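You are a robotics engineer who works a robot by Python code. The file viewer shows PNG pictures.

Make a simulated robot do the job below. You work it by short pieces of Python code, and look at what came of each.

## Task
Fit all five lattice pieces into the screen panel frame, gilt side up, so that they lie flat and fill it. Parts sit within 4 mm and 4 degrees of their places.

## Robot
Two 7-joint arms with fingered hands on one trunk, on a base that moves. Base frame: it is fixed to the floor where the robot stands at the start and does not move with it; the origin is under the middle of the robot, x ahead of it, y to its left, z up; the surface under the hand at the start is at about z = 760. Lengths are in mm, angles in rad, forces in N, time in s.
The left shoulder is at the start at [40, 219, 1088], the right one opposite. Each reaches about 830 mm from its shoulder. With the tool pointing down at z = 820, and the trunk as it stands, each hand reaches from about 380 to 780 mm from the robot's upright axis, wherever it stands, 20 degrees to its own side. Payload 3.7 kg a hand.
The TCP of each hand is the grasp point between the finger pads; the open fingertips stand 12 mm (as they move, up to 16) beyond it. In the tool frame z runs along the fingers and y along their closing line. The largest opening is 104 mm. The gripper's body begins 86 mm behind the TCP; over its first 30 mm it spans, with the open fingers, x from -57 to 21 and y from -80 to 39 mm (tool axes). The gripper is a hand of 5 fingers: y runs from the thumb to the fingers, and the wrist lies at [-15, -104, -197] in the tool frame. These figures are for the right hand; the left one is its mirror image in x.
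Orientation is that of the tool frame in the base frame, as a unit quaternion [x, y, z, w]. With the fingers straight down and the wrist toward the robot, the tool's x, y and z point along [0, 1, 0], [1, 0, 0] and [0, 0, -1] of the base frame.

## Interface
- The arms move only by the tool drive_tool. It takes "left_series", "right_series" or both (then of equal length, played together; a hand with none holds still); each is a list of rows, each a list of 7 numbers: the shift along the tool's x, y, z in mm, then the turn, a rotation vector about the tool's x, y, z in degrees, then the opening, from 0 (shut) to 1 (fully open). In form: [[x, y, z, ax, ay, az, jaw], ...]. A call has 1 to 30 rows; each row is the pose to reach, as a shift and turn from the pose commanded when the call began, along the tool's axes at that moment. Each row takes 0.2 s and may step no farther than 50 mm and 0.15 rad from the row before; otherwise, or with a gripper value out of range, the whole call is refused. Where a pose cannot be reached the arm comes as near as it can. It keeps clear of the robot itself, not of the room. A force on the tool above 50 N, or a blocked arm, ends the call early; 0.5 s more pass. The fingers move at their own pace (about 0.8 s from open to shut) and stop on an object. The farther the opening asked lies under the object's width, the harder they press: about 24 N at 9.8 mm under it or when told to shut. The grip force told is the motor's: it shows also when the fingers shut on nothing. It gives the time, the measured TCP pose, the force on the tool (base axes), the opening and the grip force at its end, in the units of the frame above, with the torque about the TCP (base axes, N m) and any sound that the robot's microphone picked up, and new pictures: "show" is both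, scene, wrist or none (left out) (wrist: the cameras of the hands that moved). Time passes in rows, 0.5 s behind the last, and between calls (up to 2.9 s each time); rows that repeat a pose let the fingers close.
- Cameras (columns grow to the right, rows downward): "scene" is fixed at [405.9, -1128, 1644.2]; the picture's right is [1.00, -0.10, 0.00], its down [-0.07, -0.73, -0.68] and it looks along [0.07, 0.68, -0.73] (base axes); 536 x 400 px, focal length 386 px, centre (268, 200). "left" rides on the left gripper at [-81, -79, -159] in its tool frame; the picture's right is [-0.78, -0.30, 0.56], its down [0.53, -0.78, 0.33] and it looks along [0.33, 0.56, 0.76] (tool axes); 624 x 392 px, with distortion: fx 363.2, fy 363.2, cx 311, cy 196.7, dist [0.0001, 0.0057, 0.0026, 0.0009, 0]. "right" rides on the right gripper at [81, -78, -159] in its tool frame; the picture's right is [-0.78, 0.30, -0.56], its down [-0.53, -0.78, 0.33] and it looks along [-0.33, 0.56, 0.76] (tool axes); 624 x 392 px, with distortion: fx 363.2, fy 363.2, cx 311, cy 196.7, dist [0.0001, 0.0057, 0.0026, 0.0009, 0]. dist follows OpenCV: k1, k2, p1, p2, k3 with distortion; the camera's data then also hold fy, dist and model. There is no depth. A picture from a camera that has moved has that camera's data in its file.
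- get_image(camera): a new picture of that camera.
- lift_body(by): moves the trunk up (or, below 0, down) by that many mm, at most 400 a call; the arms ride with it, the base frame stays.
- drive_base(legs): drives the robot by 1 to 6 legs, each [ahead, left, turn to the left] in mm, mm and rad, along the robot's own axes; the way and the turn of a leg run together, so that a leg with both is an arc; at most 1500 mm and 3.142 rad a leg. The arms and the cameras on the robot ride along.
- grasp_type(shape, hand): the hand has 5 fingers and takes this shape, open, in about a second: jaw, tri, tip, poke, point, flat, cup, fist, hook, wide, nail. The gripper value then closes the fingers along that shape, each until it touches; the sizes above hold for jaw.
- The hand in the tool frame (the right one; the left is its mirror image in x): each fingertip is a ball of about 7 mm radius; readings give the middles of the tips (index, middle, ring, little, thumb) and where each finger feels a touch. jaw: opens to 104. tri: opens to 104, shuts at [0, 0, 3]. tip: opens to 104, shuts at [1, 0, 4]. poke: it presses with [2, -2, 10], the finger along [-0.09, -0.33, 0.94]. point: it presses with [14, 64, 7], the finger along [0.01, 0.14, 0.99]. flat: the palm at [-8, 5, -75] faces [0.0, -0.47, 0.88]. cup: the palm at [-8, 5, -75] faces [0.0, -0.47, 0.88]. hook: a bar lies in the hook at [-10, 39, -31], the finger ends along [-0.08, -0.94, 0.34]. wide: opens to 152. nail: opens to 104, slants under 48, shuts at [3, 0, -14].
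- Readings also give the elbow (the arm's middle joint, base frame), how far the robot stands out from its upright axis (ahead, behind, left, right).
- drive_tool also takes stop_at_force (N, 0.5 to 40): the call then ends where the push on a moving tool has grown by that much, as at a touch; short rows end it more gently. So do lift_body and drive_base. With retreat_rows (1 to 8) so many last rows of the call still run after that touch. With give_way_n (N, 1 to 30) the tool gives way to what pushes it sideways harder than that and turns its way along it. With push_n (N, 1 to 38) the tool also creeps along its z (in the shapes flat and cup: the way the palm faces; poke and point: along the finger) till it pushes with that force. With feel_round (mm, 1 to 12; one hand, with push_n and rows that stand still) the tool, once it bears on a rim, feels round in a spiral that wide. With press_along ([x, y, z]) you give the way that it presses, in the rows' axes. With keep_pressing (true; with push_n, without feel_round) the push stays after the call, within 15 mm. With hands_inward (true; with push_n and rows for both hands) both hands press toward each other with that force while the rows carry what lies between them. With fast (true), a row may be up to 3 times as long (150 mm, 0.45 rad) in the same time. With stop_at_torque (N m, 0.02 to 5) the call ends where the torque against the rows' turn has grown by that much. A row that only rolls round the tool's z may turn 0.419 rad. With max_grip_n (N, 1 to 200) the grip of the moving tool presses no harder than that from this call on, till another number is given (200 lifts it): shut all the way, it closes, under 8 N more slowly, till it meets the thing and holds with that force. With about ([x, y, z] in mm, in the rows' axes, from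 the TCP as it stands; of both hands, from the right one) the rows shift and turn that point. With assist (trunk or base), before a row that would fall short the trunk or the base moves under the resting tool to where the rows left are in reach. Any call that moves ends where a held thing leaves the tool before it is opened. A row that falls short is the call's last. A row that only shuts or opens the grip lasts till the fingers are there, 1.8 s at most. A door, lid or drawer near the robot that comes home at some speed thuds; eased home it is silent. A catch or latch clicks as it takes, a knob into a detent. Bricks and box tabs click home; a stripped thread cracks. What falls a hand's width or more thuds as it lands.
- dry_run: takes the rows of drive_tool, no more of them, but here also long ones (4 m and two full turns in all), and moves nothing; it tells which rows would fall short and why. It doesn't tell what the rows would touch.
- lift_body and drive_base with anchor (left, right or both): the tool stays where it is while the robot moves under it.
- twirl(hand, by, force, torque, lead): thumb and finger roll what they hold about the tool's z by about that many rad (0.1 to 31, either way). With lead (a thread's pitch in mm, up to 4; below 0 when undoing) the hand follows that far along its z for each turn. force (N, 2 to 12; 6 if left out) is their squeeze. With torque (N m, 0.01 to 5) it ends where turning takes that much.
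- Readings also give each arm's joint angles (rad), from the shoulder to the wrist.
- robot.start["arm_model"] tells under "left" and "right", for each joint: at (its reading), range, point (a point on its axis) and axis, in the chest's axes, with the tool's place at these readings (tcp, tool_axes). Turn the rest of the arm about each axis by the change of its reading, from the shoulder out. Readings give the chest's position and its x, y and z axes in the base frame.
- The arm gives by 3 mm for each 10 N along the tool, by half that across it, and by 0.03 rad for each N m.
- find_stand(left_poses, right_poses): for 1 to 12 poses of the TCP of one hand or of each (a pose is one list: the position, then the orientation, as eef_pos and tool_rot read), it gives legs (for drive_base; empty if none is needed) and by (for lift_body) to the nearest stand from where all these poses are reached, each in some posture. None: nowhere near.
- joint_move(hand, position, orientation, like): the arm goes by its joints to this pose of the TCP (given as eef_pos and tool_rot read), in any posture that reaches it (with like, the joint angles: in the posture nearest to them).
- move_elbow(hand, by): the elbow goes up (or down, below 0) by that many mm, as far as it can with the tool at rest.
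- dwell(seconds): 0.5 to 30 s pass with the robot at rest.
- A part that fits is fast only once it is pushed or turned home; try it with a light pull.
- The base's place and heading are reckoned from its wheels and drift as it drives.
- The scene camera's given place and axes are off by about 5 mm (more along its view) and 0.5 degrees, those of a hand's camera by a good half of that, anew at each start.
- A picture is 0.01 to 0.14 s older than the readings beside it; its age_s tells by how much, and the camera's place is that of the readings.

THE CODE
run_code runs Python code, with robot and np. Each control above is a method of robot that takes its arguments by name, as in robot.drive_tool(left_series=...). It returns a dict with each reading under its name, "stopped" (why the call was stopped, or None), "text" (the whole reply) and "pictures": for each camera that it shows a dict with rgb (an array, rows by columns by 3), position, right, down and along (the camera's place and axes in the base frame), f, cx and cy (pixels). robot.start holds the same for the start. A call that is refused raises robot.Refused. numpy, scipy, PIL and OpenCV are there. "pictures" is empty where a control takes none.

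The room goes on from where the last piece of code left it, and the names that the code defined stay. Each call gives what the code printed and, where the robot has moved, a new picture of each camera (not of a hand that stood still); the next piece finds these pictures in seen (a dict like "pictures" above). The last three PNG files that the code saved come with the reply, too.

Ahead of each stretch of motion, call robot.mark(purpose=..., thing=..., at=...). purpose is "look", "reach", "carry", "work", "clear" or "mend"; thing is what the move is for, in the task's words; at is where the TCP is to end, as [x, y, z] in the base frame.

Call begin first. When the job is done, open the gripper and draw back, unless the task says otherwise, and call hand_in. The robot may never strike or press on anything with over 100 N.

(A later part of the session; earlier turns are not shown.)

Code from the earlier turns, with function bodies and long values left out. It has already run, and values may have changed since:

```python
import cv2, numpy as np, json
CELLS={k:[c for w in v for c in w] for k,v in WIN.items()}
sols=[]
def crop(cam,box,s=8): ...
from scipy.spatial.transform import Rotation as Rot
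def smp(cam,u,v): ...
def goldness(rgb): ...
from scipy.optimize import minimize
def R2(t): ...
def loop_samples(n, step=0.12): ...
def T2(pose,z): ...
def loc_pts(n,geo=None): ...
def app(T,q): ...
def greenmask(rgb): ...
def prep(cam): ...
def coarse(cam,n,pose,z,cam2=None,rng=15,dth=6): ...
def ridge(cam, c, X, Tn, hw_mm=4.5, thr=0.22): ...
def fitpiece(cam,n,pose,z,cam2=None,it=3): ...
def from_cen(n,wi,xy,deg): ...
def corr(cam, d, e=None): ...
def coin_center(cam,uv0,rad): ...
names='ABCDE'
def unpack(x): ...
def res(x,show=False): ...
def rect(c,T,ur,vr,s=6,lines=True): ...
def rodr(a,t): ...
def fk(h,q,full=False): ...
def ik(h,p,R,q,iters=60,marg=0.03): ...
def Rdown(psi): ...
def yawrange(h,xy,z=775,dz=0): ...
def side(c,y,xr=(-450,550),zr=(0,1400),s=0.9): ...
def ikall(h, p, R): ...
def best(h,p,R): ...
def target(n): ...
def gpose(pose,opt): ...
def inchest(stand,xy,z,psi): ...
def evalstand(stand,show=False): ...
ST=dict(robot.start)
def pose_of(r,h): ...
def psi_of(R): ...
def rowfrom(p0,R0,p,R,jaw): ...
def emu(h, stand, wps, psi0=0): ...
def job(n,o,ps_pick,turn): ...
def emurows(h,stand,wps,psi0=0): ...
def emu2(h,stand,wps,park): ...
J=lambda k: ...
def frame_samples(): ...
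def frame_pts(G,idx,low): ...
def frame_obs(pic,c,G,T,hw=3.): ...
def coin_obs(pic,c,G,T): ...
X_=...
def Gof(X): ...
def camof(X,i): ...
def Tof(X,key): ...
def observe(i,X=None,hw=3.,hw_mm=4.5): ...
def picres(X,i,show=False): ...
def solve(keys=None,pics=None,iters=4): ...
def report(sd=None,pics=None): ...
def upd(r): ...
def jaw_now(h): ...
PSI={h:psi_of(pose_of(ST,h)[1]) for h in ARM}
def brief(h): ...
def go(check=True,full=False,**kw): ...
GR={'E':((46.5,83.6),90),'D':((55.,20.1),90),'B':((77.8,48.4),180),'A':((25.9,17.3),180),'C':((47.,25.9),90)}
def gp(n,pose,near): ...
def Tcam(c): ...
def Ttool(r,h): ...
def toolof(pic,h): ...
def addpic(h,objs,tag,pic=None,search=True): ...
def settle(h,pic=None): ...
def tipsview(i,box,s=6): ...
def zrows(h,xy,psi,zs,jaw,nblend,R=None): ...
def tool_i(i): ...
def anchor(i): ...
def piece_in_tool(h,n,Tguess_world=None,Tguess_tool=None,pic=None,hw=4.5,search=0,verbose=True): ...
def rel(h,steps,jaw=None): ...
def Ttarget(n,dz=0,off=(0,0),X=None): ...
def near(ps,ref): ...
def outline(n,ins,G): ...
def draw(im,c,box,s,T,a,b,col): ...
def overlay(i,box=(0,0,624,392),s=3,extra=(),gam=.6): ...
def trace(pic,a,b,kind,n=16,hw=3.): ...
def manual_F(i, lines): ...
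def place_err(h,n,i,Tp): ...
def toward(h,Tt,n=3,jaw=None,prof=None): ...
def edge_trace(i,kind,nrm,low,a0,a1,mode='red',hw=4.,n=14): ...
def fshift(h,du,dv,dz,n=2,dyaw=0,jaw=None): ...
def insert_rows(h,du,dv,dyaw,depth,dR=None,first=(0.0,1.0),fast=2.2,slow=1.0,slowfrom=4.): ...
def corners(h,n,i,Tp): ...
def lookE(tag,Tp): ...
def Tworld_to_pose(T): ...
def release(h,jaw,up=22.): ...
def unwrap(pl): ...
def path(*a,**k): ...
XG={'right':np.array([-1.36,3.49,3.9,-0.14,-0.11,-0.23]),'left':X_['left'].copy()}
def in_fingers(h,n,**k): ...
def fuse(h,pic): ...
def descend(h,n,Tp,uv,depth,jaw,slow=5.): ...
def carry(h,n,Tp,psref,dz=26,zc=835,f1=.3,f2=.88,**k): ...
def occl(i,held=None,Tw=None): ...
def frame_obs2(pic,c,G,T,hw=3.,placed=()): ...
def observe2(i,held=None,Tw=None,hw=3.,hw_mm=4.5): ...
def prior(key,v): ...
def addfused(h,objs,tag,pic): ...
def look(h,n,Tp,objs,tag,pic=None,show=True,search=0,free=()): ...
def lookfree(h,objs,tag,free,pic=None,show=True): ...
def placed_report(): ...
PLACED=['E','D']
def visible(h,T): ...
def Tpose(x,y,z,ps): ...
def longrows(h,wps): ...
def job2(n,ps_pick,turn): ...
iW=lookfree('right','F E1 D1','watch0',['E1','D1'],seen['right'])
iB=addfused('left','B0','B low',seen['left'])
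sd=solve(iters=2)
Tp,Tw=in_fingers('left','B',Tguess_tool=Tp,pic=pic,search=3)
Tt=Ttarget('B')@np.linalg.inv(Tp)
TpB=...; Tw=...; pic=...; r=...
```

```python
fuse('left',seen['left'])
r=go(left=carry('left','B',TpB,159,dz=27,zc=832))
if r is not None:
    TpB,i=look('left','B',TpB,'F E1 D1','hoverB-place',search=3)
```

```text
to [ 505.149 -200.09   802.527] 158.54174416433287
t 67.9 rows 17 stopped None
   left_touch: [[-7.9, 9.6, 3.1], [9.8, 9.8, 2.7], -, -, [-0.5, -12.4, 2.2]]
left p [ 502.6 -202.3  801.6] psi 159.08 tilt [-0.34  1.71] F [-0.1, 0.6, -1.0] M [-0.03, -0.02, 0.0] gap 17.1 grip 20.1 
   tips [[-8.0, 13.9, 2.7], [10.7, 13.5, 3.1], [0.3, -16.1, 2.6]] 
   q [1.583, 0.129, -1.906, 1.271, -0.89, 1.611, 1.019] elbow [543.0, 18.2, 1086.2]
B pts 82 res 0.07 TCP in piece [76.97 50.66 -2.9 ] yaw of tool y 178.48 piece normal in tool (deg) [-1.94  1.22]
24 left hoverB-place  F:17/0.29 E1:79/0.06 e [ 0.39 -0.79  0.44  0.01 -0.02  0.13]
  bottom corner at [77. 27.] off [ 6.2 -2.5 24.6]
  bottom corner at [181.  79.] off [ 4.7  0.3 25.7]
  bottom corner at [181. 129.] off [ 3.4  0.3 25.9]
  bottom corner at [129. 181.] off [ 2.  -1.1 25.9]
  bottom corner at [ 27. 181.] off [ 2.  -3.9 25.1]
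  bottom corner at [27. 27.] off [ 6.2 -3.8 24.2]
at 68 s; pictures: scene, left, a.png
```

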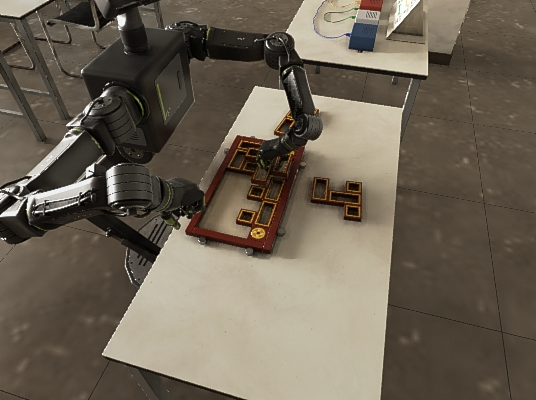

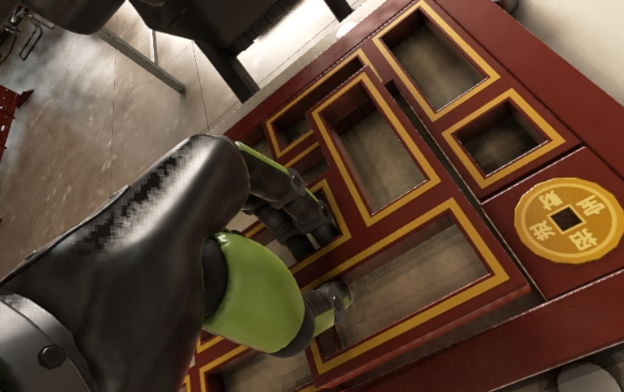

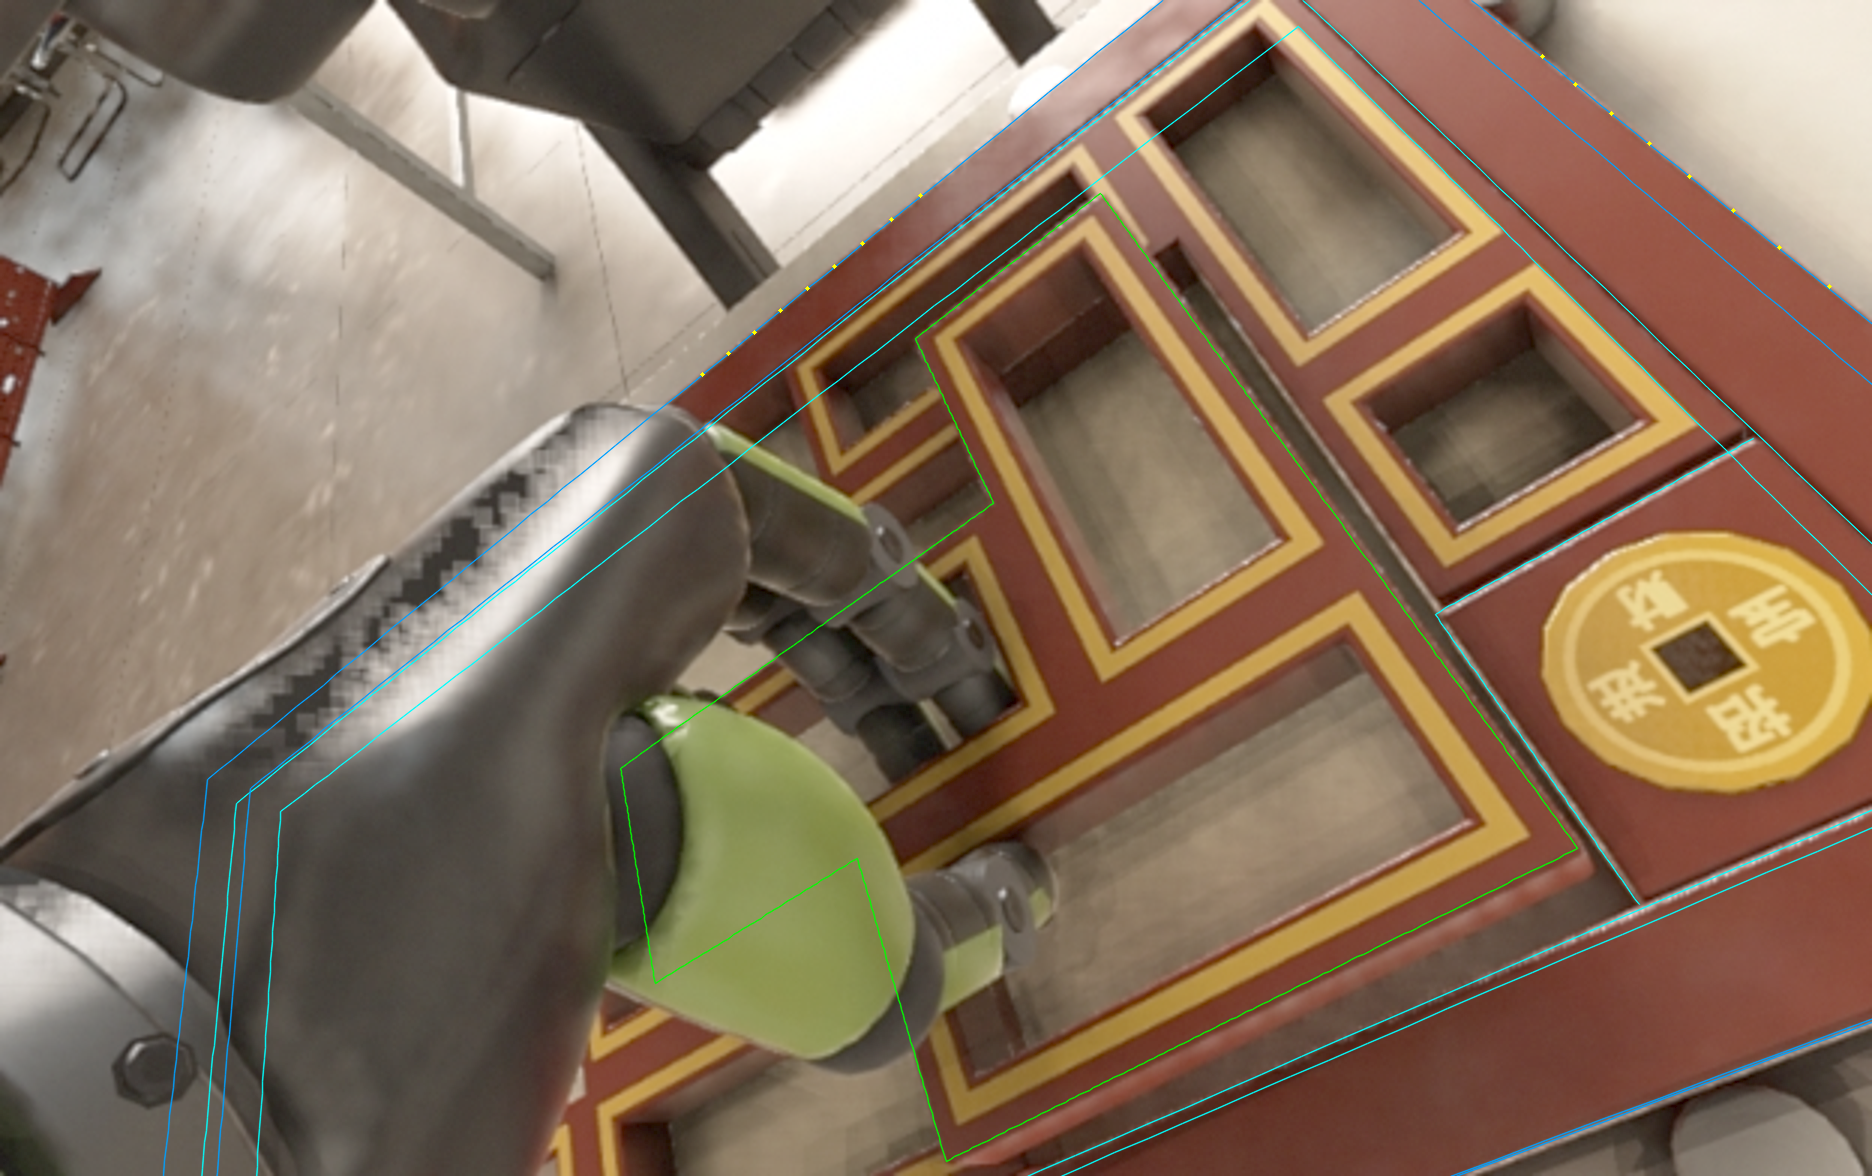

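```python
from scipy.optimize import linprog
def disp(T,n,pts):  # displacement (frame coords) of nominal frame points for piece n at world pose T
    Fi=np.linalg.inv(Tof(X_,'F')); q=app(np.linalg.inv(Fi@Ttarget(n)),np.column_stack([pts,np.full(len(pts),-15.)])); return app(Fi@T,q)[:,:2]-pts
def constraints(n):
    p=Gof(X_)['p']; own={c:m for m in names for c in sols[0][m][3]}; out=[]
    for c in sols[0][n][3]:
        for d in((1,0),(0,1),(-1,0),(0,-1)):
            nb=(c[0]+d[0],c[1]+d[1]); m=own.get(nb,'F')
            if m==n: continue
            d=np.array(d,float); t=np.array([-d[1],d[0]])
            for sg in(-1,1):
                q=(np.array(c)+d*.5+t*.5*sg)*p
                g=1.85 if m=='F' else 2.2+(disp(Tof(X_,m+'1'),m,q[None])[0]@d if m in PLACED else 0)
                out.append((q,d,g,m))
    return out
def bestpose(n):
    cs=constraints(n); cen=np.mean(list(sols[0][n][3]),0)*Gof(X_)['p']
    A=np.array([[d[0],d[1],(-(q-cen)[1]*d[0]+(q-cen)[0]*d[1])/100] for q,d,g,m in cs]); b=np.array([c[2] for c in cs]); w=np.array([1. if c[3] in PLACED or c[3]=='F' else .35 for c in cs])
    r=minimize(lambda x:np.log((w*np.exp(-(b-A@x)/.35)).sum()),np.zeros(3)); x=r.x; print('best offset',x[:2].round(2),'yaw %.2f'%np.degrees(x[2]/100),'min gap %.2f'%(b-A@x)[w==1].min())
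    D=np.eye(4); D[:2,:2]=R2(x[2]/100); D[:2,3]=cen+x[:2]-R2(x[2]/100)@cen; F=Tof(X_,'F'); return F@D@np.linalg.inv(F)@Ttarget(n)
def gaps(n,T):
    res={}
    for q,d,g,m in constraints(n):
        if m in PLACED or m=='F':
            k=m+{(1,0):'+u',(-1,0):'-u',(0,1):'+v',(0,-1):'-v'}[tuple(d.astype(int))]; res[k]=min(res.get(k,9),round(float(g-disp(T,n,q[None])[0]@d),1))
    print('gaps',dict(sorted(res.items())))
def up(T,dz): T=T.copy(); T[2,3]+=dz; return T
def todo(h,n,i,Tp,Tb):
    """shift of the TCP (frame axes) and yaw that bring the piece's bottom onto Tb"""
    Tw=tool_i(i)@Tp; gaps(n,Tw); cm=np.array([[*(np.mean(CELLS[n],0)*Gof(X_)['p']),-15.]])
    yaw=np.arctan2(Tb[1,0],Tb[0,0])-np.arctan2(Tw[1,0],Tw[0,0]); yaw=(yaw+np.pi)%(2*np.pi)-np.pi
    tcp=tool_i(i)[:3,3]; a=app(Tw,cm)[0]; b=app(Tb,cm)[0]; s=b[:2]-(tcp[:2]+R2(yaw)@(a[:2]-tcp[:2])); s=R2(-X_['F'][2])@s
    print('to do: du %.2f dv %.2f yaw %.2f down %.1f'%(*s,np.degrees(yaw),a[2]-b[2])); return s[0],s[1],np.degrees(yaw),a[2]-b[2]
solve(keys=[f'e{i}','E1','D1',f'e{iW}','e21','e14']); anchor(i); placed_report()
TbB=up(bestpose('B'),Gof(X_)['zt']+Gof(X_)['zp']-Gof(X_)['zf']-.4); todo('left','B',i,TpB,TbB)
r=go(left=toward('left',up(TbB,19.)@np.linalg.inv(TpB),4))
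TpB,i=look('left','B',TpB,'F E1 D1','B low',search=1.5,show=False); mv=todo('left','B',i,TpB,TbB)
```

```text
D {(6, 2): [0.5, 1.1], (4, 2): [0.5, 0.7], (6, 3): [0.2, 1.1], (5, 3): [0.2, 0.9], (4, 3): [0.2, 0.7], (3, 3): [0.2, 0.4]} yaw 0.25
E {(2, 0): [-0.4, -0.7], (1, 0): [-0.4, -0.8], (0, 0): [-0.4, -0.9], (0, 1): [-0.4, -0.9], (0, 2): [-0.5, -0.9], (2, 1): [-0.4, -0.7]} yaw 0.09
best offset [-0.04 -0.36] yaw -0.12 min gap 1.83
gaps {'D+u': -2.0, 'D+v': 2.5, 'E+u': -4.4, 'E-u': 6.3, 'E-v': -0.7, 'F+v': 2.9, 'F-u': 4.0}
to do: du -3.54 dv 1.31 yaw -1.62 down 24.5
t 69.0 rows 4 stopped None
   left_touch: [[-8.3, 9.0, 3.8], [8.9, 9.2, 4.1], -, -, [-0.1, -11.6, 3.4]]
left p [ 505.8 -198.8  793.6] psi 157.18 tilt [-0.41  2.07] F [-0.1, 0.5, -1.4] M [-0.03, 0.0, -0.01] gap 15.1 grip 20.1 
   tips [[-8.4, 13.0, 3.9], [9.9, 13.8, 4.4], [-0.3, -16.8, 2.1]] 
   q [1.573, 0.124, -1.916, 1.253, -0.906, 1.628, 0.983] elbow [545.5, 16.1, 1079.2]
B pts 83 res 0.07 TCP in piece [76.94 50.92 -2.42] yaw of tool y -180.00 piece normal in tool (deg) [-1.6  2.1]
25 left B low  coin0:0.32 F:21/0.23 E1:77/0.09 e [-0.45 -0.61  0.53  0.03 -0.02 -0.05]
  bottom corner at [77. 27.] off [-4.3  1.4 17. ]
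  bottom corner at [181.  79.] off [-2.6 -2.  17.4]
  bottom corner at [181. 129.] off [-1.  -2.1 18.3]
  bottom corner at [129. 181.] off [ 0.8 -0.4 19.4]
  bottom corner at [ 27. 181.] off [ 0.8  2.9 19.8]
  bottom corner at [27. 27.] off [-4.2  3.  17.2]
gaps {'D+u': 1.5, 'D+v': 2.9, 'E+u': 4.3, 'E-u': -1.7, 'E-v': 2.5, 'F+v': -1.1, 'F-u': 1.0}
to do: du 0.93 dv -0.81 yaw 1.76 down 17.7
at 69 s; pictures: scene, left
```

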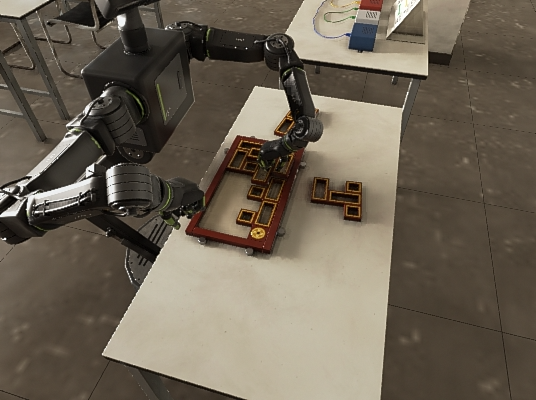

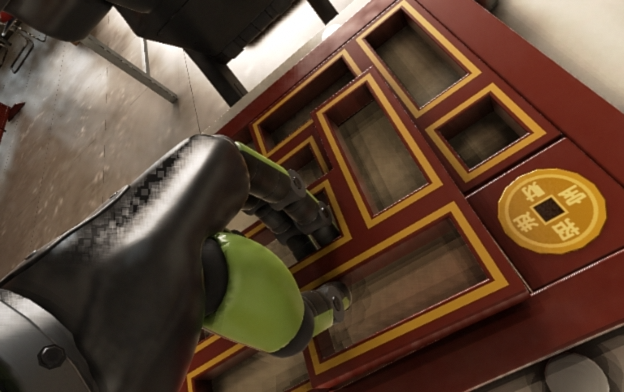

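```python
r=go(left=fshift('left',mv[0],mv[1],0.3,n=3,dyaw=mv[2]),check=False)
TpB,i=look('left','B',TpB,'F E1 D1','B low2',search=1.5,show=False); mv=todo('left','B',i,TpB,TbB)
```

```text
t 69.9 rows 3 stopped None
   left_touch: [[-7.6, 8.3, 4.2], [8.8, 9.3, 3.5], -, -, [-0.2, -11.4, 3.1]]
left p [ 505.7 -197.9  795.8] psi 158.83 tilt [-0.47  2.31] F [0.7, 0.4, -1.2] M [0.02, -0.03, -0.01] gap 15.1 grip 19.7 
   tips [[-8.4, 13.0, 3.9], [9.9, 13.8, 4.4], [-0.3, -16.8, 2.1]] 
   q [1.573, 0.131, -1.915, 1.258, -0.897, 1.618, 1.005] elbow [545.4, 17.3, 1080.2]
B pts 82 res 0.06 TCP in piece [76.94 50.91 -2.45] yaw of tool y -179.99 piece normal in tool (deg) [-1.64  2.12]
26 left B low2  F:18/0.33 E1:81/0.08 e [-0.26 -0.93  0.72  0.07 -0.11 -0.05]
  bottom corner at [77. 27.] off [-1.5 -0.1 17.8]
  bottom corner at [181.  79.] off [-1.2 -0.6 18.2]
  bottom corner at [181. 129.] off [-1.  -0.6 19. ]
  bottom corner at [129. 181.] off [-0.7 -0.4 20. ]
  bottom corner at [ 27. 181.] off [-0.7  0.1 20.5]
  bottom corner at [27. 27.] off [-1.5  0.1 18.1]
gaps {'D+u': 3.0, 'D+v': 2.9, 'E+u': 2.9, 'E-u': 1.1, 'E-v': 2.5, 'F+v': 1.8, 'F-u': 0.9}
to do: du 0.96 dv -0.11 yaw 0.16 down 18.4
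at 70 s; pictures: scene
```

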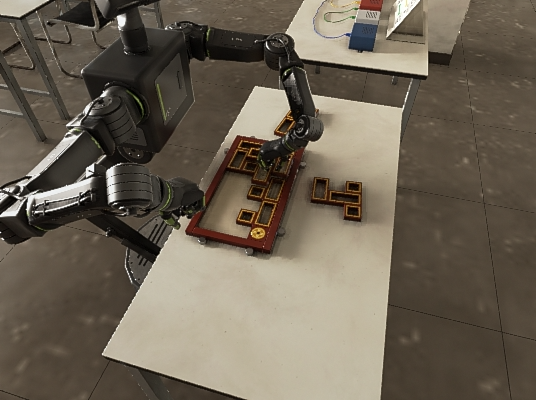

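```python
r=go(left=insert_rows('left',mv[0],mv[1],mv[2],mv[3],first=(0.3,1.5),fast=2.3,slowfrom=3.),stop_at_force=3.5,check=False)
TpB,i=look('left','B',TpB,'F E1 D1','B down',search=1.5); mv=todo('left','B',i,TpB,TbB)
```

```text
t 73.0 rows 13 stopped stopped in row 13 (left hand): the force on the tool changed by as much as was asked; the commanded pose now lies on the row's line, as far along as the tool got
   left_touch: [[-7.7, 9.6, 4.5], [8.8, 9.1, 3.6], -, -, [1.2, -11.5, 2.8]]
left p [ 504.7 -199.5  776. ] psi 158.83 tilt [-0.5   2.15] F [0.0, -0.1, 0.9] M [-0.02, 0.04, 0.0] gap 14.8 grip 20.1 
   tips [[-8.4, 13.0, 3.9], [8.3, 13.1, 3.6], [0.9, -17.4, 2.2]] 
   q [1.539, 0.119, -1.927, 1.234, -0.916, 1.597, 0.991] elbow [541.3, 17.4, 1071.8]
B pts 83 res 0.06 TCP in piece [76.59 50.98 -2.48] yaw of tool y -179.69 piece normal in tool (deg) [-1.89  1.17]
27 left B down  F:17/0.33 E1:89/0.06 e [-1.07 -0.76  1.23  0.04  0.04  0.06]
  bottom corner at [77. 27.] off [-0.2 -0.8  1. ]
  bottom corner at [181.  79.] off [ 0.2 -1.6  1. ]
  bottom corner at [181. 129.] off [ 0.5 -1.6  0.9]
  bottom corner at [129. 181.] off [ 0.9 -1.2  0.8]
  bottom corner at [ 27. 181.] off [ 0.9 -0.4  0.8]
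  bottom corner at [27. 27.] off [-0.2 -0.4  1. ]
gaps {'D+u': 1.4, 'D+v': 3.8, 'E+u': 1.6, 'E-u': 2.3, 'E-v': 1.6, 'F+v': 2.3, 'F-u': 2.4}
to do: du -0.54 dv 0.64 yaw 0.32 down 0.2
at 73 s; pictures: scene, left, a.png
```

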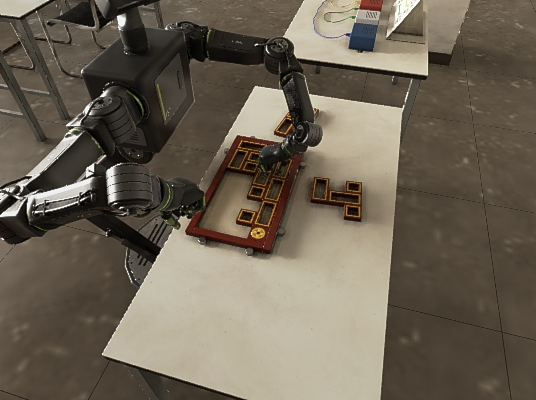

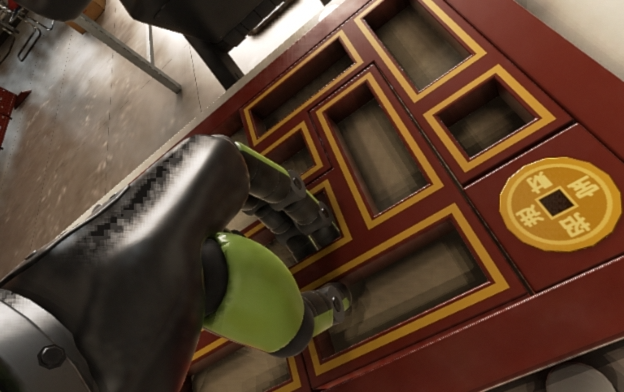

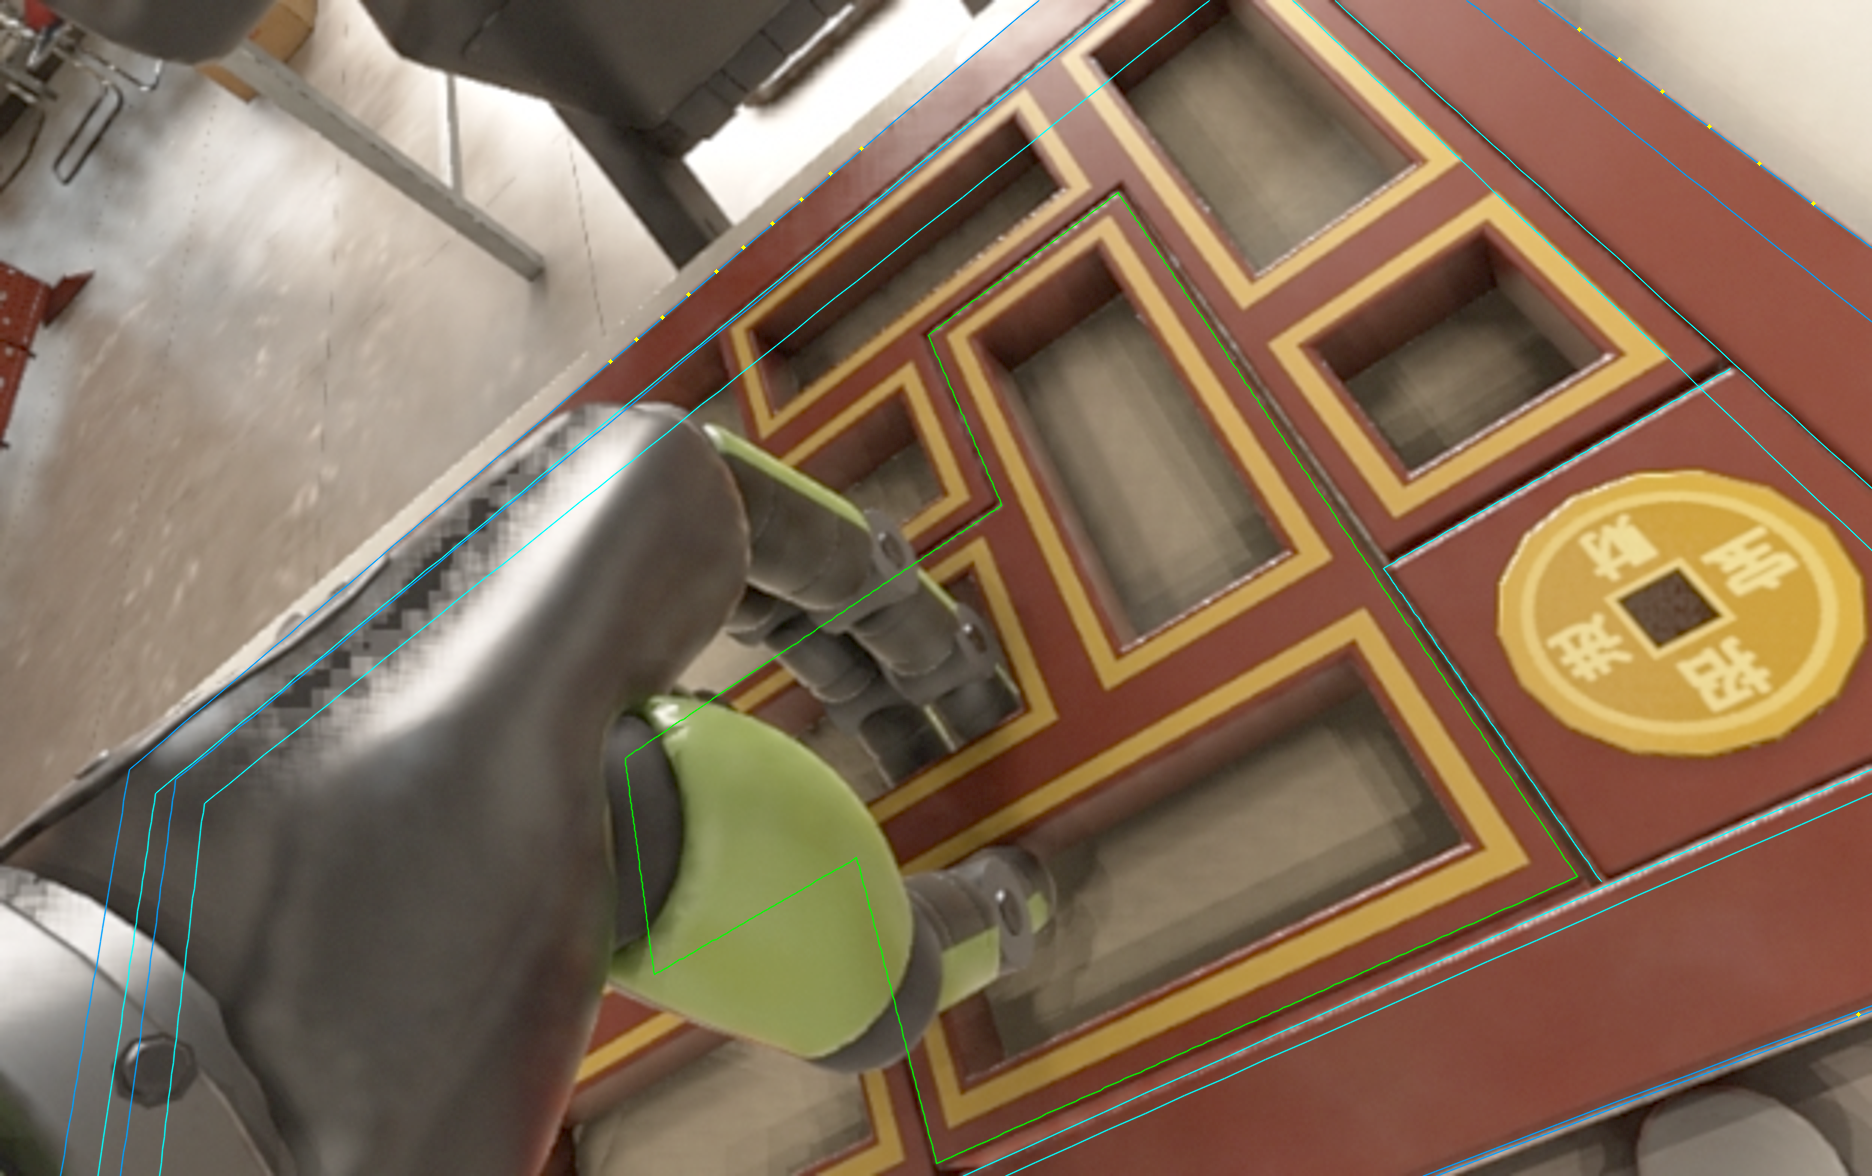

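```python
def nudge_release(h,du,dv,dyaw,jaw,up_=22.):
    a=fshift(h,du,dv,0.1,n=2,dyaw=dyaw); last=a['rows'][-1]; p0,R0=pose_of(ST,h); u=R0.T@[0,0,1.]
    rows=a['rows']+[last[:6]+[jaw]]+[[*map(float,np.array(last[:3])+u*d),*last[3:6],jaw] for d in(3,10,up_)]
    return dict(rows=rows,psi=a['psi'],jaw=jaw)
X_['B1']=Tworld_to_pose(TbB); p0=np.array(ST['left_eef_pos'])
robot.mark(purpose='clear',thing='lattice piece B',at=[float(p0[0]),float(p0[1]),800.])
r=go(left=nudge_release('left',-.5,1.4,.35,.27),check=False)
PLACED=['E','D','B']
i=lookfree('left','F E1 D1 B1','B released',['B1','E1'],show=False); placed_report()
GR['A']=((27.5,17.3),180); xa,pa=gp('A',X_['A0'],60); zt=Gof(X_)['zt']
robot.mark(purpose='reach',thing='lattice piece A',at=[*map(float,xa),zt-2])
p0=np.array(ST['left_eef_pos']); pe=np.array([*xa,zt+23]); ps0=PSI['left']
r=go(left=path('left',[[*(p0+(pe-p0)*.12)[:2],822,ps0+(pa-ps0)*.12],[*(p0+(pe-p0)*.85)[:2],822,ps0+(pa-ps0)*.87],[*pe,pa]],.27))
if r is not None:
    pic=robot.get_image(camera='left')['pictures']['left']
    Tp,Tw=in_fingers('left','A',Tguess_world=Tof(X_,'A0'),pic=pic,search=4.5)
```

```text
t 75.3 rows 6 stopped None
left p [ 505.6 -200.5  799.8] psi 159.56 tilt [-0.58  2.25] F [0.6, -0.6, 0.1] M [-0.01, 0.04, 0.02] gap 29.4 grip 0.2 
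   tips [[-8.7, 21.0, 4.0], [8.1, 21.7, 3.5], [0.3, -21.9, 3.7]] 
   q [1.576, 0.127, -1.904, 1.25, -0.892, 1.625, 1.016] elbow [545.0, 14.9, 1083.1]
28 left B released  F:19/0.36 E1:98/0.06 B1:72/0.06 e [-1.08 -0.8   0.07 -0.03 -0.01  0.05]
B {(1, 1): [-1.0, -0.9], (1, 2): [-0.6, -0.9], (1, 3): [-0.2, -0.9], (2, 3): [-0.2, -1.3], (2, 2): [-0.6, -1.3], (3, 2): [-0.6, -1.7]} yaw -0.40
D {(6, 2): [0.5, 1.1], (4, 2): [0.5, 0.7], (6, 3): [0.2, 1.1], (5, 3): [0.2, 0.9], (4, 3): [0.2, 0.7], (3, 3): [0.2, 0.4]} yaw 0.25
E {(2, 0): [-0.4, -0.7], (1, 0): [-0.4, -0.8], (0, 0): [-0.4, -0.9], (0, 1): [-0.4, -0.9], (0, 2): [-0.5, -0.9], (2, 1): [-0.4, -0.7]} yaw 0.08
t 78.9 rows 16 stopped None
left p [647.7 134.8 797.5] psi 59.87 tilt [-0.06 -0.22] F [-0.5, 0.1, 1.0] M [0.0, 0.01, 0.01] gap 29.0 grip 0.0 
   tips [[-8.7, 21.0, 4.0], [8.2, 21.3, 4.1], [0.3, -21.9, 3.7]] 
   q [1.784, 1.077, -2.157, 2.021, -2.114, 1.63, -0.745] elbow [484.3, 304.9, 1111.9]
A pts 58 res 0.05 TCP in piece [23.74 16.95 21.31] yaw of tool y -179.96 piece normal in tool (deg) [-0.06 -0.31]
at 79 s; pictures: scene, left
```

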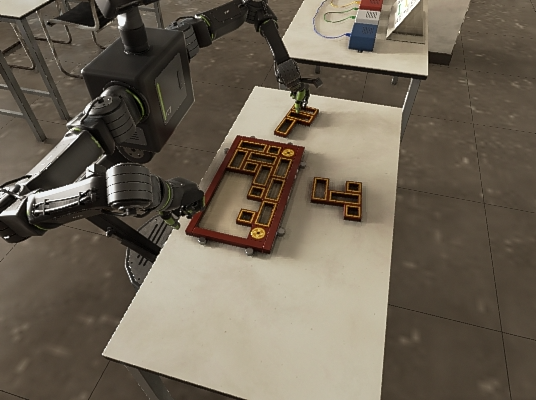

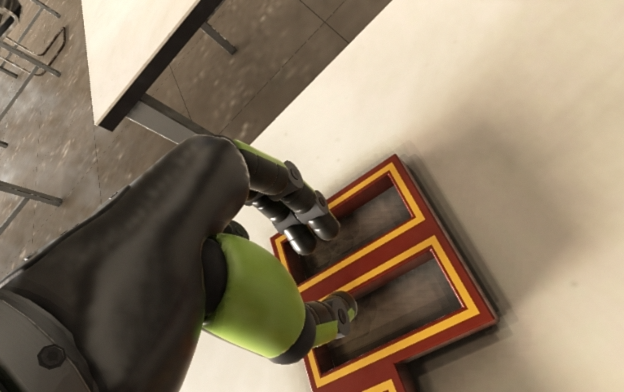

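```python
fuse('left',seen['left'])
r=go(left=descend('left','A',Tp,GR['A'][0],1.8,.27),stop_at_force=3.0)
pic=robot.get_image(camera='left')['pictures']['left']
Tp,Tw=in_fingers('left','A',Tguess_world=Tw,pic=pic,search=3)
```

```text
to [645.4 130.6 776.2] 59.776866844579985 rows 7 2
t 80.5 rows 7 stopped None
left p [644.7 129.7 774.5] psi 59.87 tilt [0.06 0.22] F [0.0, 0.5, 0.9] M [0.0, 0.02, 0.03] gap 29.0 grip 0.0 
   tips [[-8.7, 21.0, 4.0], [8.2, 21.3, 4.1], [0.3, -21.9, 3.7]] 
   q [1.721, 1.04, -2.171, 1.998, -2.149, 1.6, -0.695] elbow [493.7, 295.0, 1104.1]
A pts 54 res 0.05 TCP in piece [28.19 17.43 -1.36] yaw of tool y -179.94 piece normal in tool (deg) [0.15 0.2 ]
at 81 s; pictures: scene, left
```

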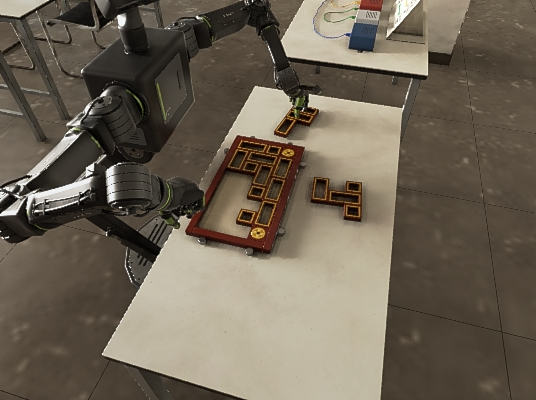

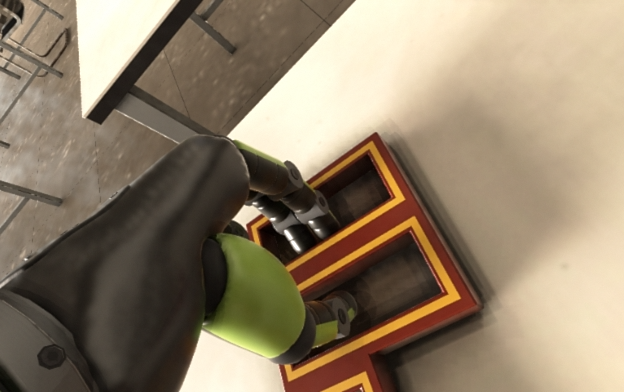

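```python
r=go(left=rel('left',[[0,1.0,.7],[0,1.6,.9]],0.),max_grip_n=20,check=False)
if r['left_finger_force']<12: r=go(left=rel('left',[[0,0,0]],0.),check=False)
pic=robot.get_image(camera='left')['pictures']['left']
Tp,Tw=in_fingers('left','A',Tguess_tool=Tp,pic=pic,search=3)
Tt=Ttarget('A')@np.linalg.inv(Tp)
robot.mark(purpose='carry',thing='lattice piece A',at=[*map(float,Tt[:3,3])])
if r['left_finger_force']>12:
    r=go(left=rel('left',[[0,0,-4],[0,0,-16],[0,0,-34],[0,0,-50]]),check=False)
    pic=robot.get_image(camera='left')['pictures']['left']
    TpA,Tw=piece_in_tool('left','A',Tguess_tool=Tp,pic=pic,search=3)
```

```text
t 81.5 rows 2 stopped None
   left_touch: [[-9.2, 8.8, 4.3], [8.5, 9.7, 3.6], -, -, [-0.1, -11.4, 3.4]]
left p [643.6 132.3 772.4] psi 59.87 tilt [0.06 0.22] F [-0.3, 0.6, -0.2] M [0.02, 0.0, 0.01] gap 16.8 grip 20.2 
   tips [[-9.0, 13.8, 4.3], [8.8, 13.8, 4.6], [-0.3, -16.7, 2.8]] 
   q [1.719, 1.045, -2.173, 1.998, -2.154, 1.597, -0.696] elbow [488.4, 294.9, 1103.1]
A pts 53 res 0.05 TCP in piece [24.73 17.37 -2.74] yaw of tool y 179.76 piece normal in tool (deg) [0.14 0.27]
t 83.1 rows 4 stopped None
   left_touch: [[-7.8, 8.2, 4.6], [7.2, 8.7, 4.3], -, -, [-0.5, -11.4, 2.9]]
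left p [643.4 131.9 820.7] psi 59.84 tilt [0.23 0.41] F [-0.3, 0.0, -0.6] M [0.01, 0.01, -0.03] gap 14.4 grip 20.2 
   tips [[-7.7, 14.2, 3.5], [8.3, 12.9, 4.0], [-0.3, -16.7, 2.8]] 
   q [1.836, 1.08, -2.145, 2.051, -2.075, 1.682, -0.757] elbow [481.0, 304.5, 1123.3]
A pts 54 res 0.05 TCP in piece [24.81 17.37 -2.71] yaw of tool y 179.07 piece normal in tool (deg) [-0.85  0.72]
at 83 s; pictures: scene, left
```

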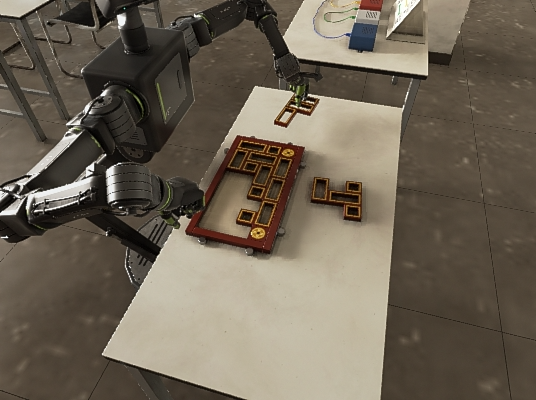

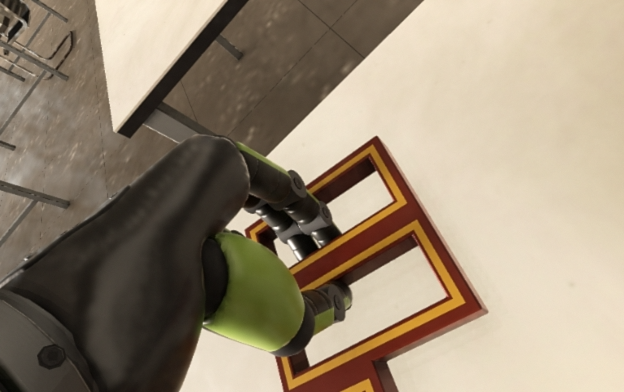

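```python
fuse('left',seen['left'])
r=go(left=carry('left','A',TpA,69,dz=27,zc=830,vmax=40.))
if r is not None:
    TpA,i=look('left','A',TpA,'F E1 D1 B1','hoverA-place',search=3)
    TbA=up(bestpose('A'),Gof(X_)['zt']+Gof(X_)['zp']-Gof(X_)['zf']-.2); mv=todo('left','A',i,TpA,TbA)
```

```text
to [ 373.873 -230.66   802.841] 68.21849459277766
t 86.9 rows 14 stopped None
   left_touch: [[-7.8, 8.6, 4.5], [7.6, 9.0, 4.1], -, -, [0.0, -11.6, 2.6]]
left p [ 376.5 -231.2  807.4] psi 67.99 tilt [0.85 0.18] F [0.3, 0.2, -0.9] M [0.03, -0.05, 0.0] gap 12.9 grip 19.8 
   tips [[-7.7, 13.3, 3.2], [8.3, 12.3, 3.7], [-0.3, -16.7, 2.8]] 
   q [1.497, -0.243, -1.787, 1.679, -1.464, 2.004, 0.353] elbow [492.4, -90.0, 1062.2]
A pts 54 res 0.06 TCP in piece [24.44 17.44 -2.32] yaw of tool y -179.81 piece normal in tool (deg) [0.53 0.52]
29 left hoverA-place  F:13/0.05 E1:75/0.07 D1:43/0.15 B1:98/0.09 e [-0.91  0.36  1.43  0.01  0.03  0.05]
  bottom corner at [131. -25.] off [-1.   2.5 30.3]
  bottom corner at [337. -25.] off [-1.  -1.8 30.6]
  bottom corner at [337.  25.] off [ 0.  -1.8 31.7]
  bottom corner at [233.  77.] off [ 1.1  0.4 32.7]
  bottom corner at [131.  77.] off [ 1.1  2.5 32.6]
best offset [ 0.02 -0.3 ] yaw 0.31 min gap 0.83
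gaps {'B+v': -1.8, 'D+v': 1.3, 'E-u': 1.5, 'F-v': 0.1}
to do: du 0.14 dv -1.97 yaw 1.50 down 30.5
at 87 s; pictures: scene, left, a.png
```

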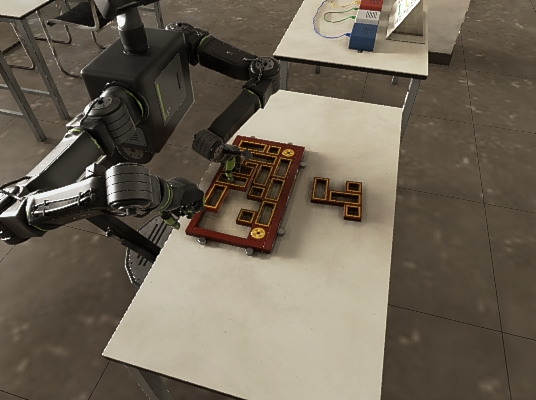

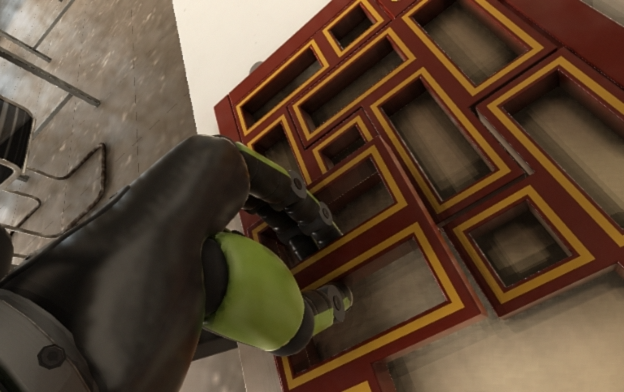

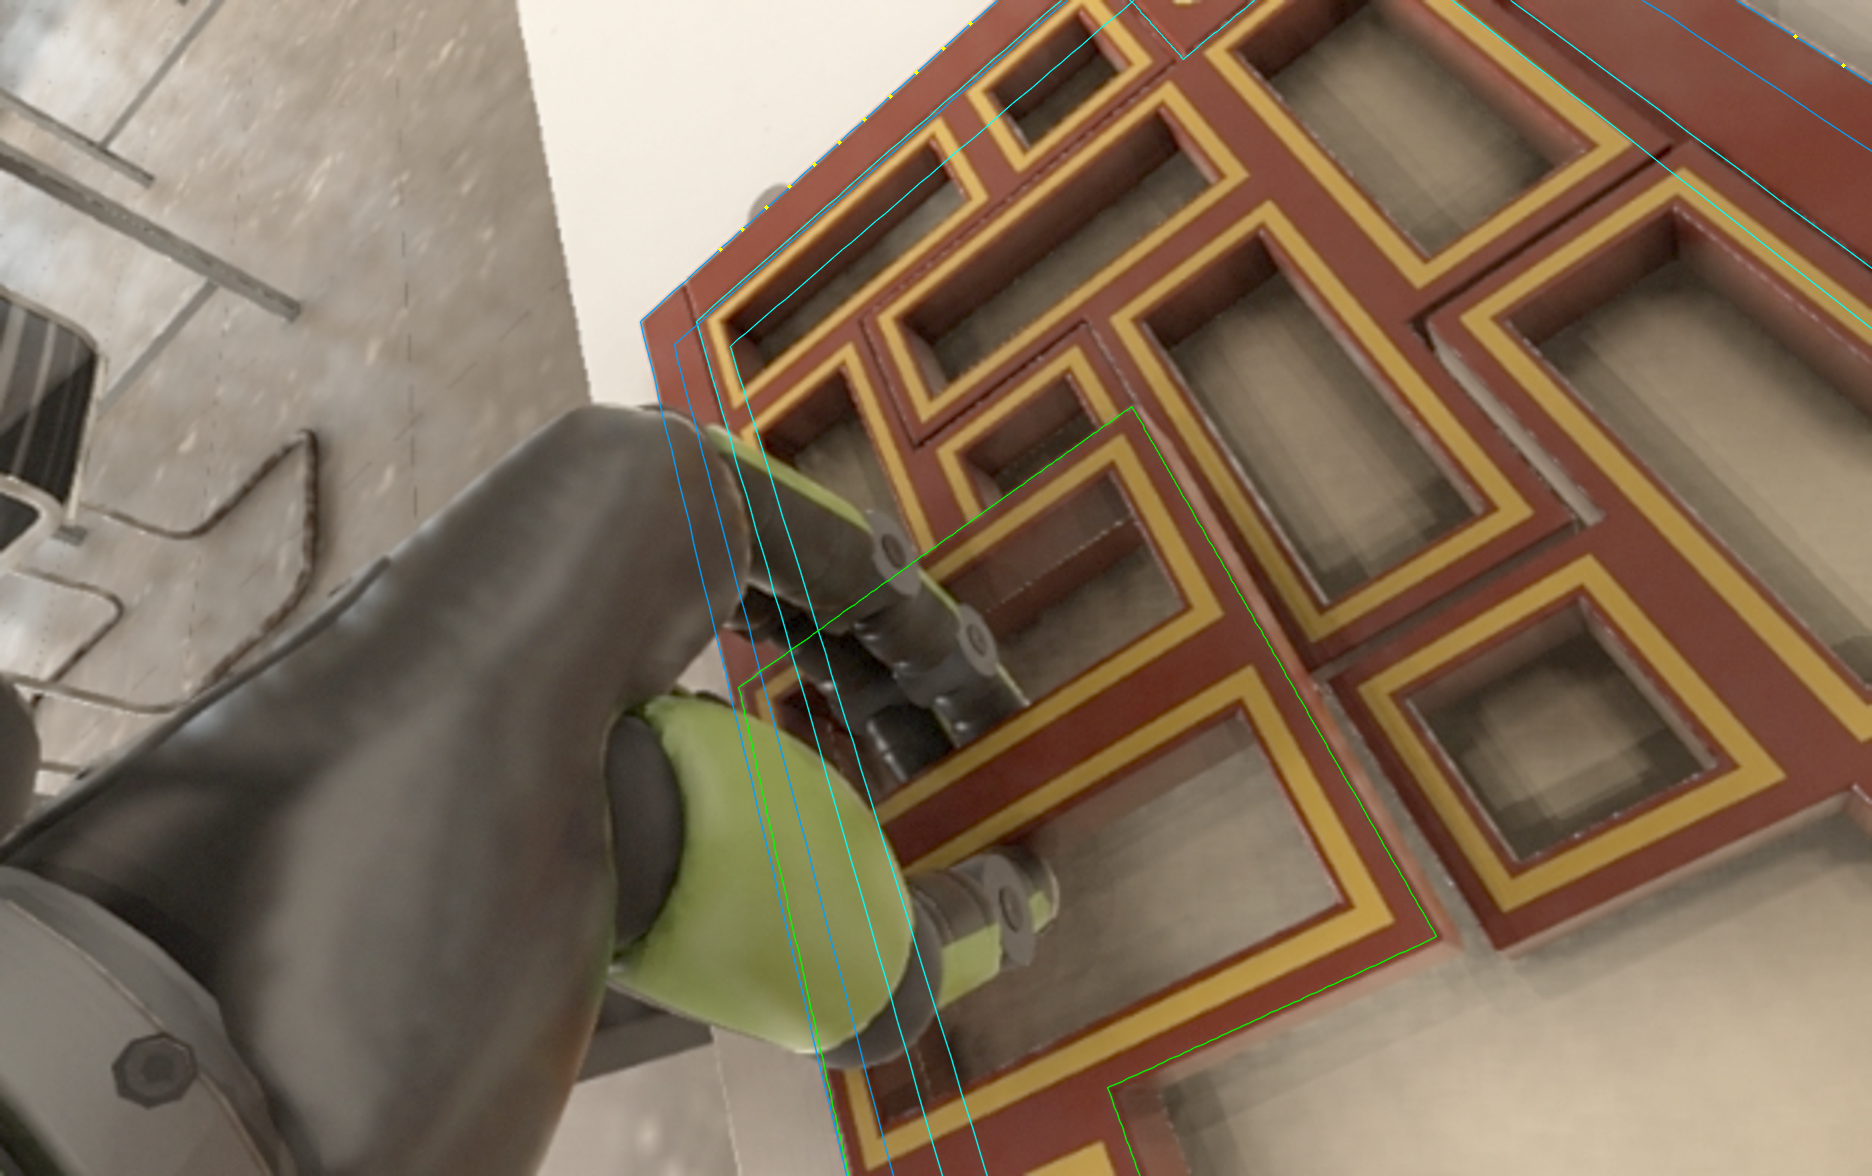

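```python
solve(keys=[f'e{i}','E1','D1','B1',f'e{iW}','e21','e14','e24','e28']); anchor(i); placed_report()
TbA=up(bestpose('A'),Gof(X_)['zt']+Gof(X_)['zp']-Gof(X_)['zf']-.2)
def tilted(T,n,rv_frame_deg):
    cm=np.array([*(np.mean(CELLS[n],0)*Gof(X_)['p']),-15.]); c=app(T,cm[None])[0]
    R=Rot.from_rotvec(Tof(X_,'F')[:3,:3]@np.radians(rv_frame_deg)).as_matrix(); D=np.eye(4); D[:3,:3]=R; D[:3,3]=c-R@c; return D@T
Tg=tilted(up(TbA,19.),'A',[2.0,0,0])
r=go(left=toward('left',Tg@np.linalg.inv(TpA),4))
if r is not None:
    TpA,i=look('left','A',TpA,'F E1 D1 B1','A low',search=1.5,show=False); mv=todo('left','A',i,TpA,TbA)
```

```text
B {(1, 1): [-1.0, -0.9], (1, 2): [-0.6, -0.9], (1, 3): [-0.3, -0.9], (2, 3): [-0.3, -1.3], (2, 2): [-0.6, -1.3], (3, 2): [-0.7, -1.7]} yaw -0.39
D {(6, 2): [0.6, 1.2], (4, 2): [0.6, 0.7], (6, 3): [0.4, 1.2], (5, 3): [0.4, 0.9], (4, 3): [0.4, 0.7], (3, 3): [0.4, 0.4]} yaw 0.26
E {(2, 0): [-0.4, -0.7], (1, 0): [-0.4, -0.8], (0, 0): [-0.4, -0.9], (0, 1): [-0.4, -0.9], (0, 2): [-0.5, -0.9], (2, 1): [-0.4, -0.7]} yaw 0.08
best offset [ 0.02 -0.29] yaw 0.31 min gap 0.83
t 88.2 rows 4 stopped None
   left_touch: [[-7.5, 8.6, 5.0], [7.8, 9.4, 3.9], -, -, [0.6, -12.0, 3.0]]
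left p [ 372.6 -229.9  794.3] psi 69.51 tilt [2.02 0.22] F [0.7, 1.0, -1.2] M [0.05, 0.0, -0.01] gap 12.9 grip 19.6 
   tips [[-7.7, 13.3, 3.2], [8.3, 12.3, 3.7], [-0.3, -16.7, 2.8]] 
   q [1.445, -0.248, -1.799, 1.669, -1.504, 2.012, 0.391] elbow [488.8, -88.1, 1044.6]
A pts 54 res 0.07 TCP in piece [24.41 17.41 -2.41] yaw of tool y -179.77 piece normal in tool (deg) [0.54 0.58]
30 left A low  F:11/0.38 E1:74/0.04 D1:41/0.09 B1:94/0.05 e [-0.55  0.41  2.14 -0.    0.02  0.1 ]
  bottom corner at [131. -25.] off [ 0.1 -1.5 17.8]
  bottom corner at [337. -25.] off [ 0.1 -1.3 17.1]
  bottom corner at [337.  25.] off [ 0.  -1.3 19.1]
  bottom corner at [233.  77.] off [-0.  -1.5 21.6]
  bottom corner at [131.  77.] off [-0.  -1.6 21.9]
gaps {'B+v': 1.9, 'D+v': 4.3, 'E-u': 2.6, 'F-v': 0.3}
to do: du -0.01 dv 1.03 yaw 0.23 down 18.3
at 88 s; pictures: scene, left
```

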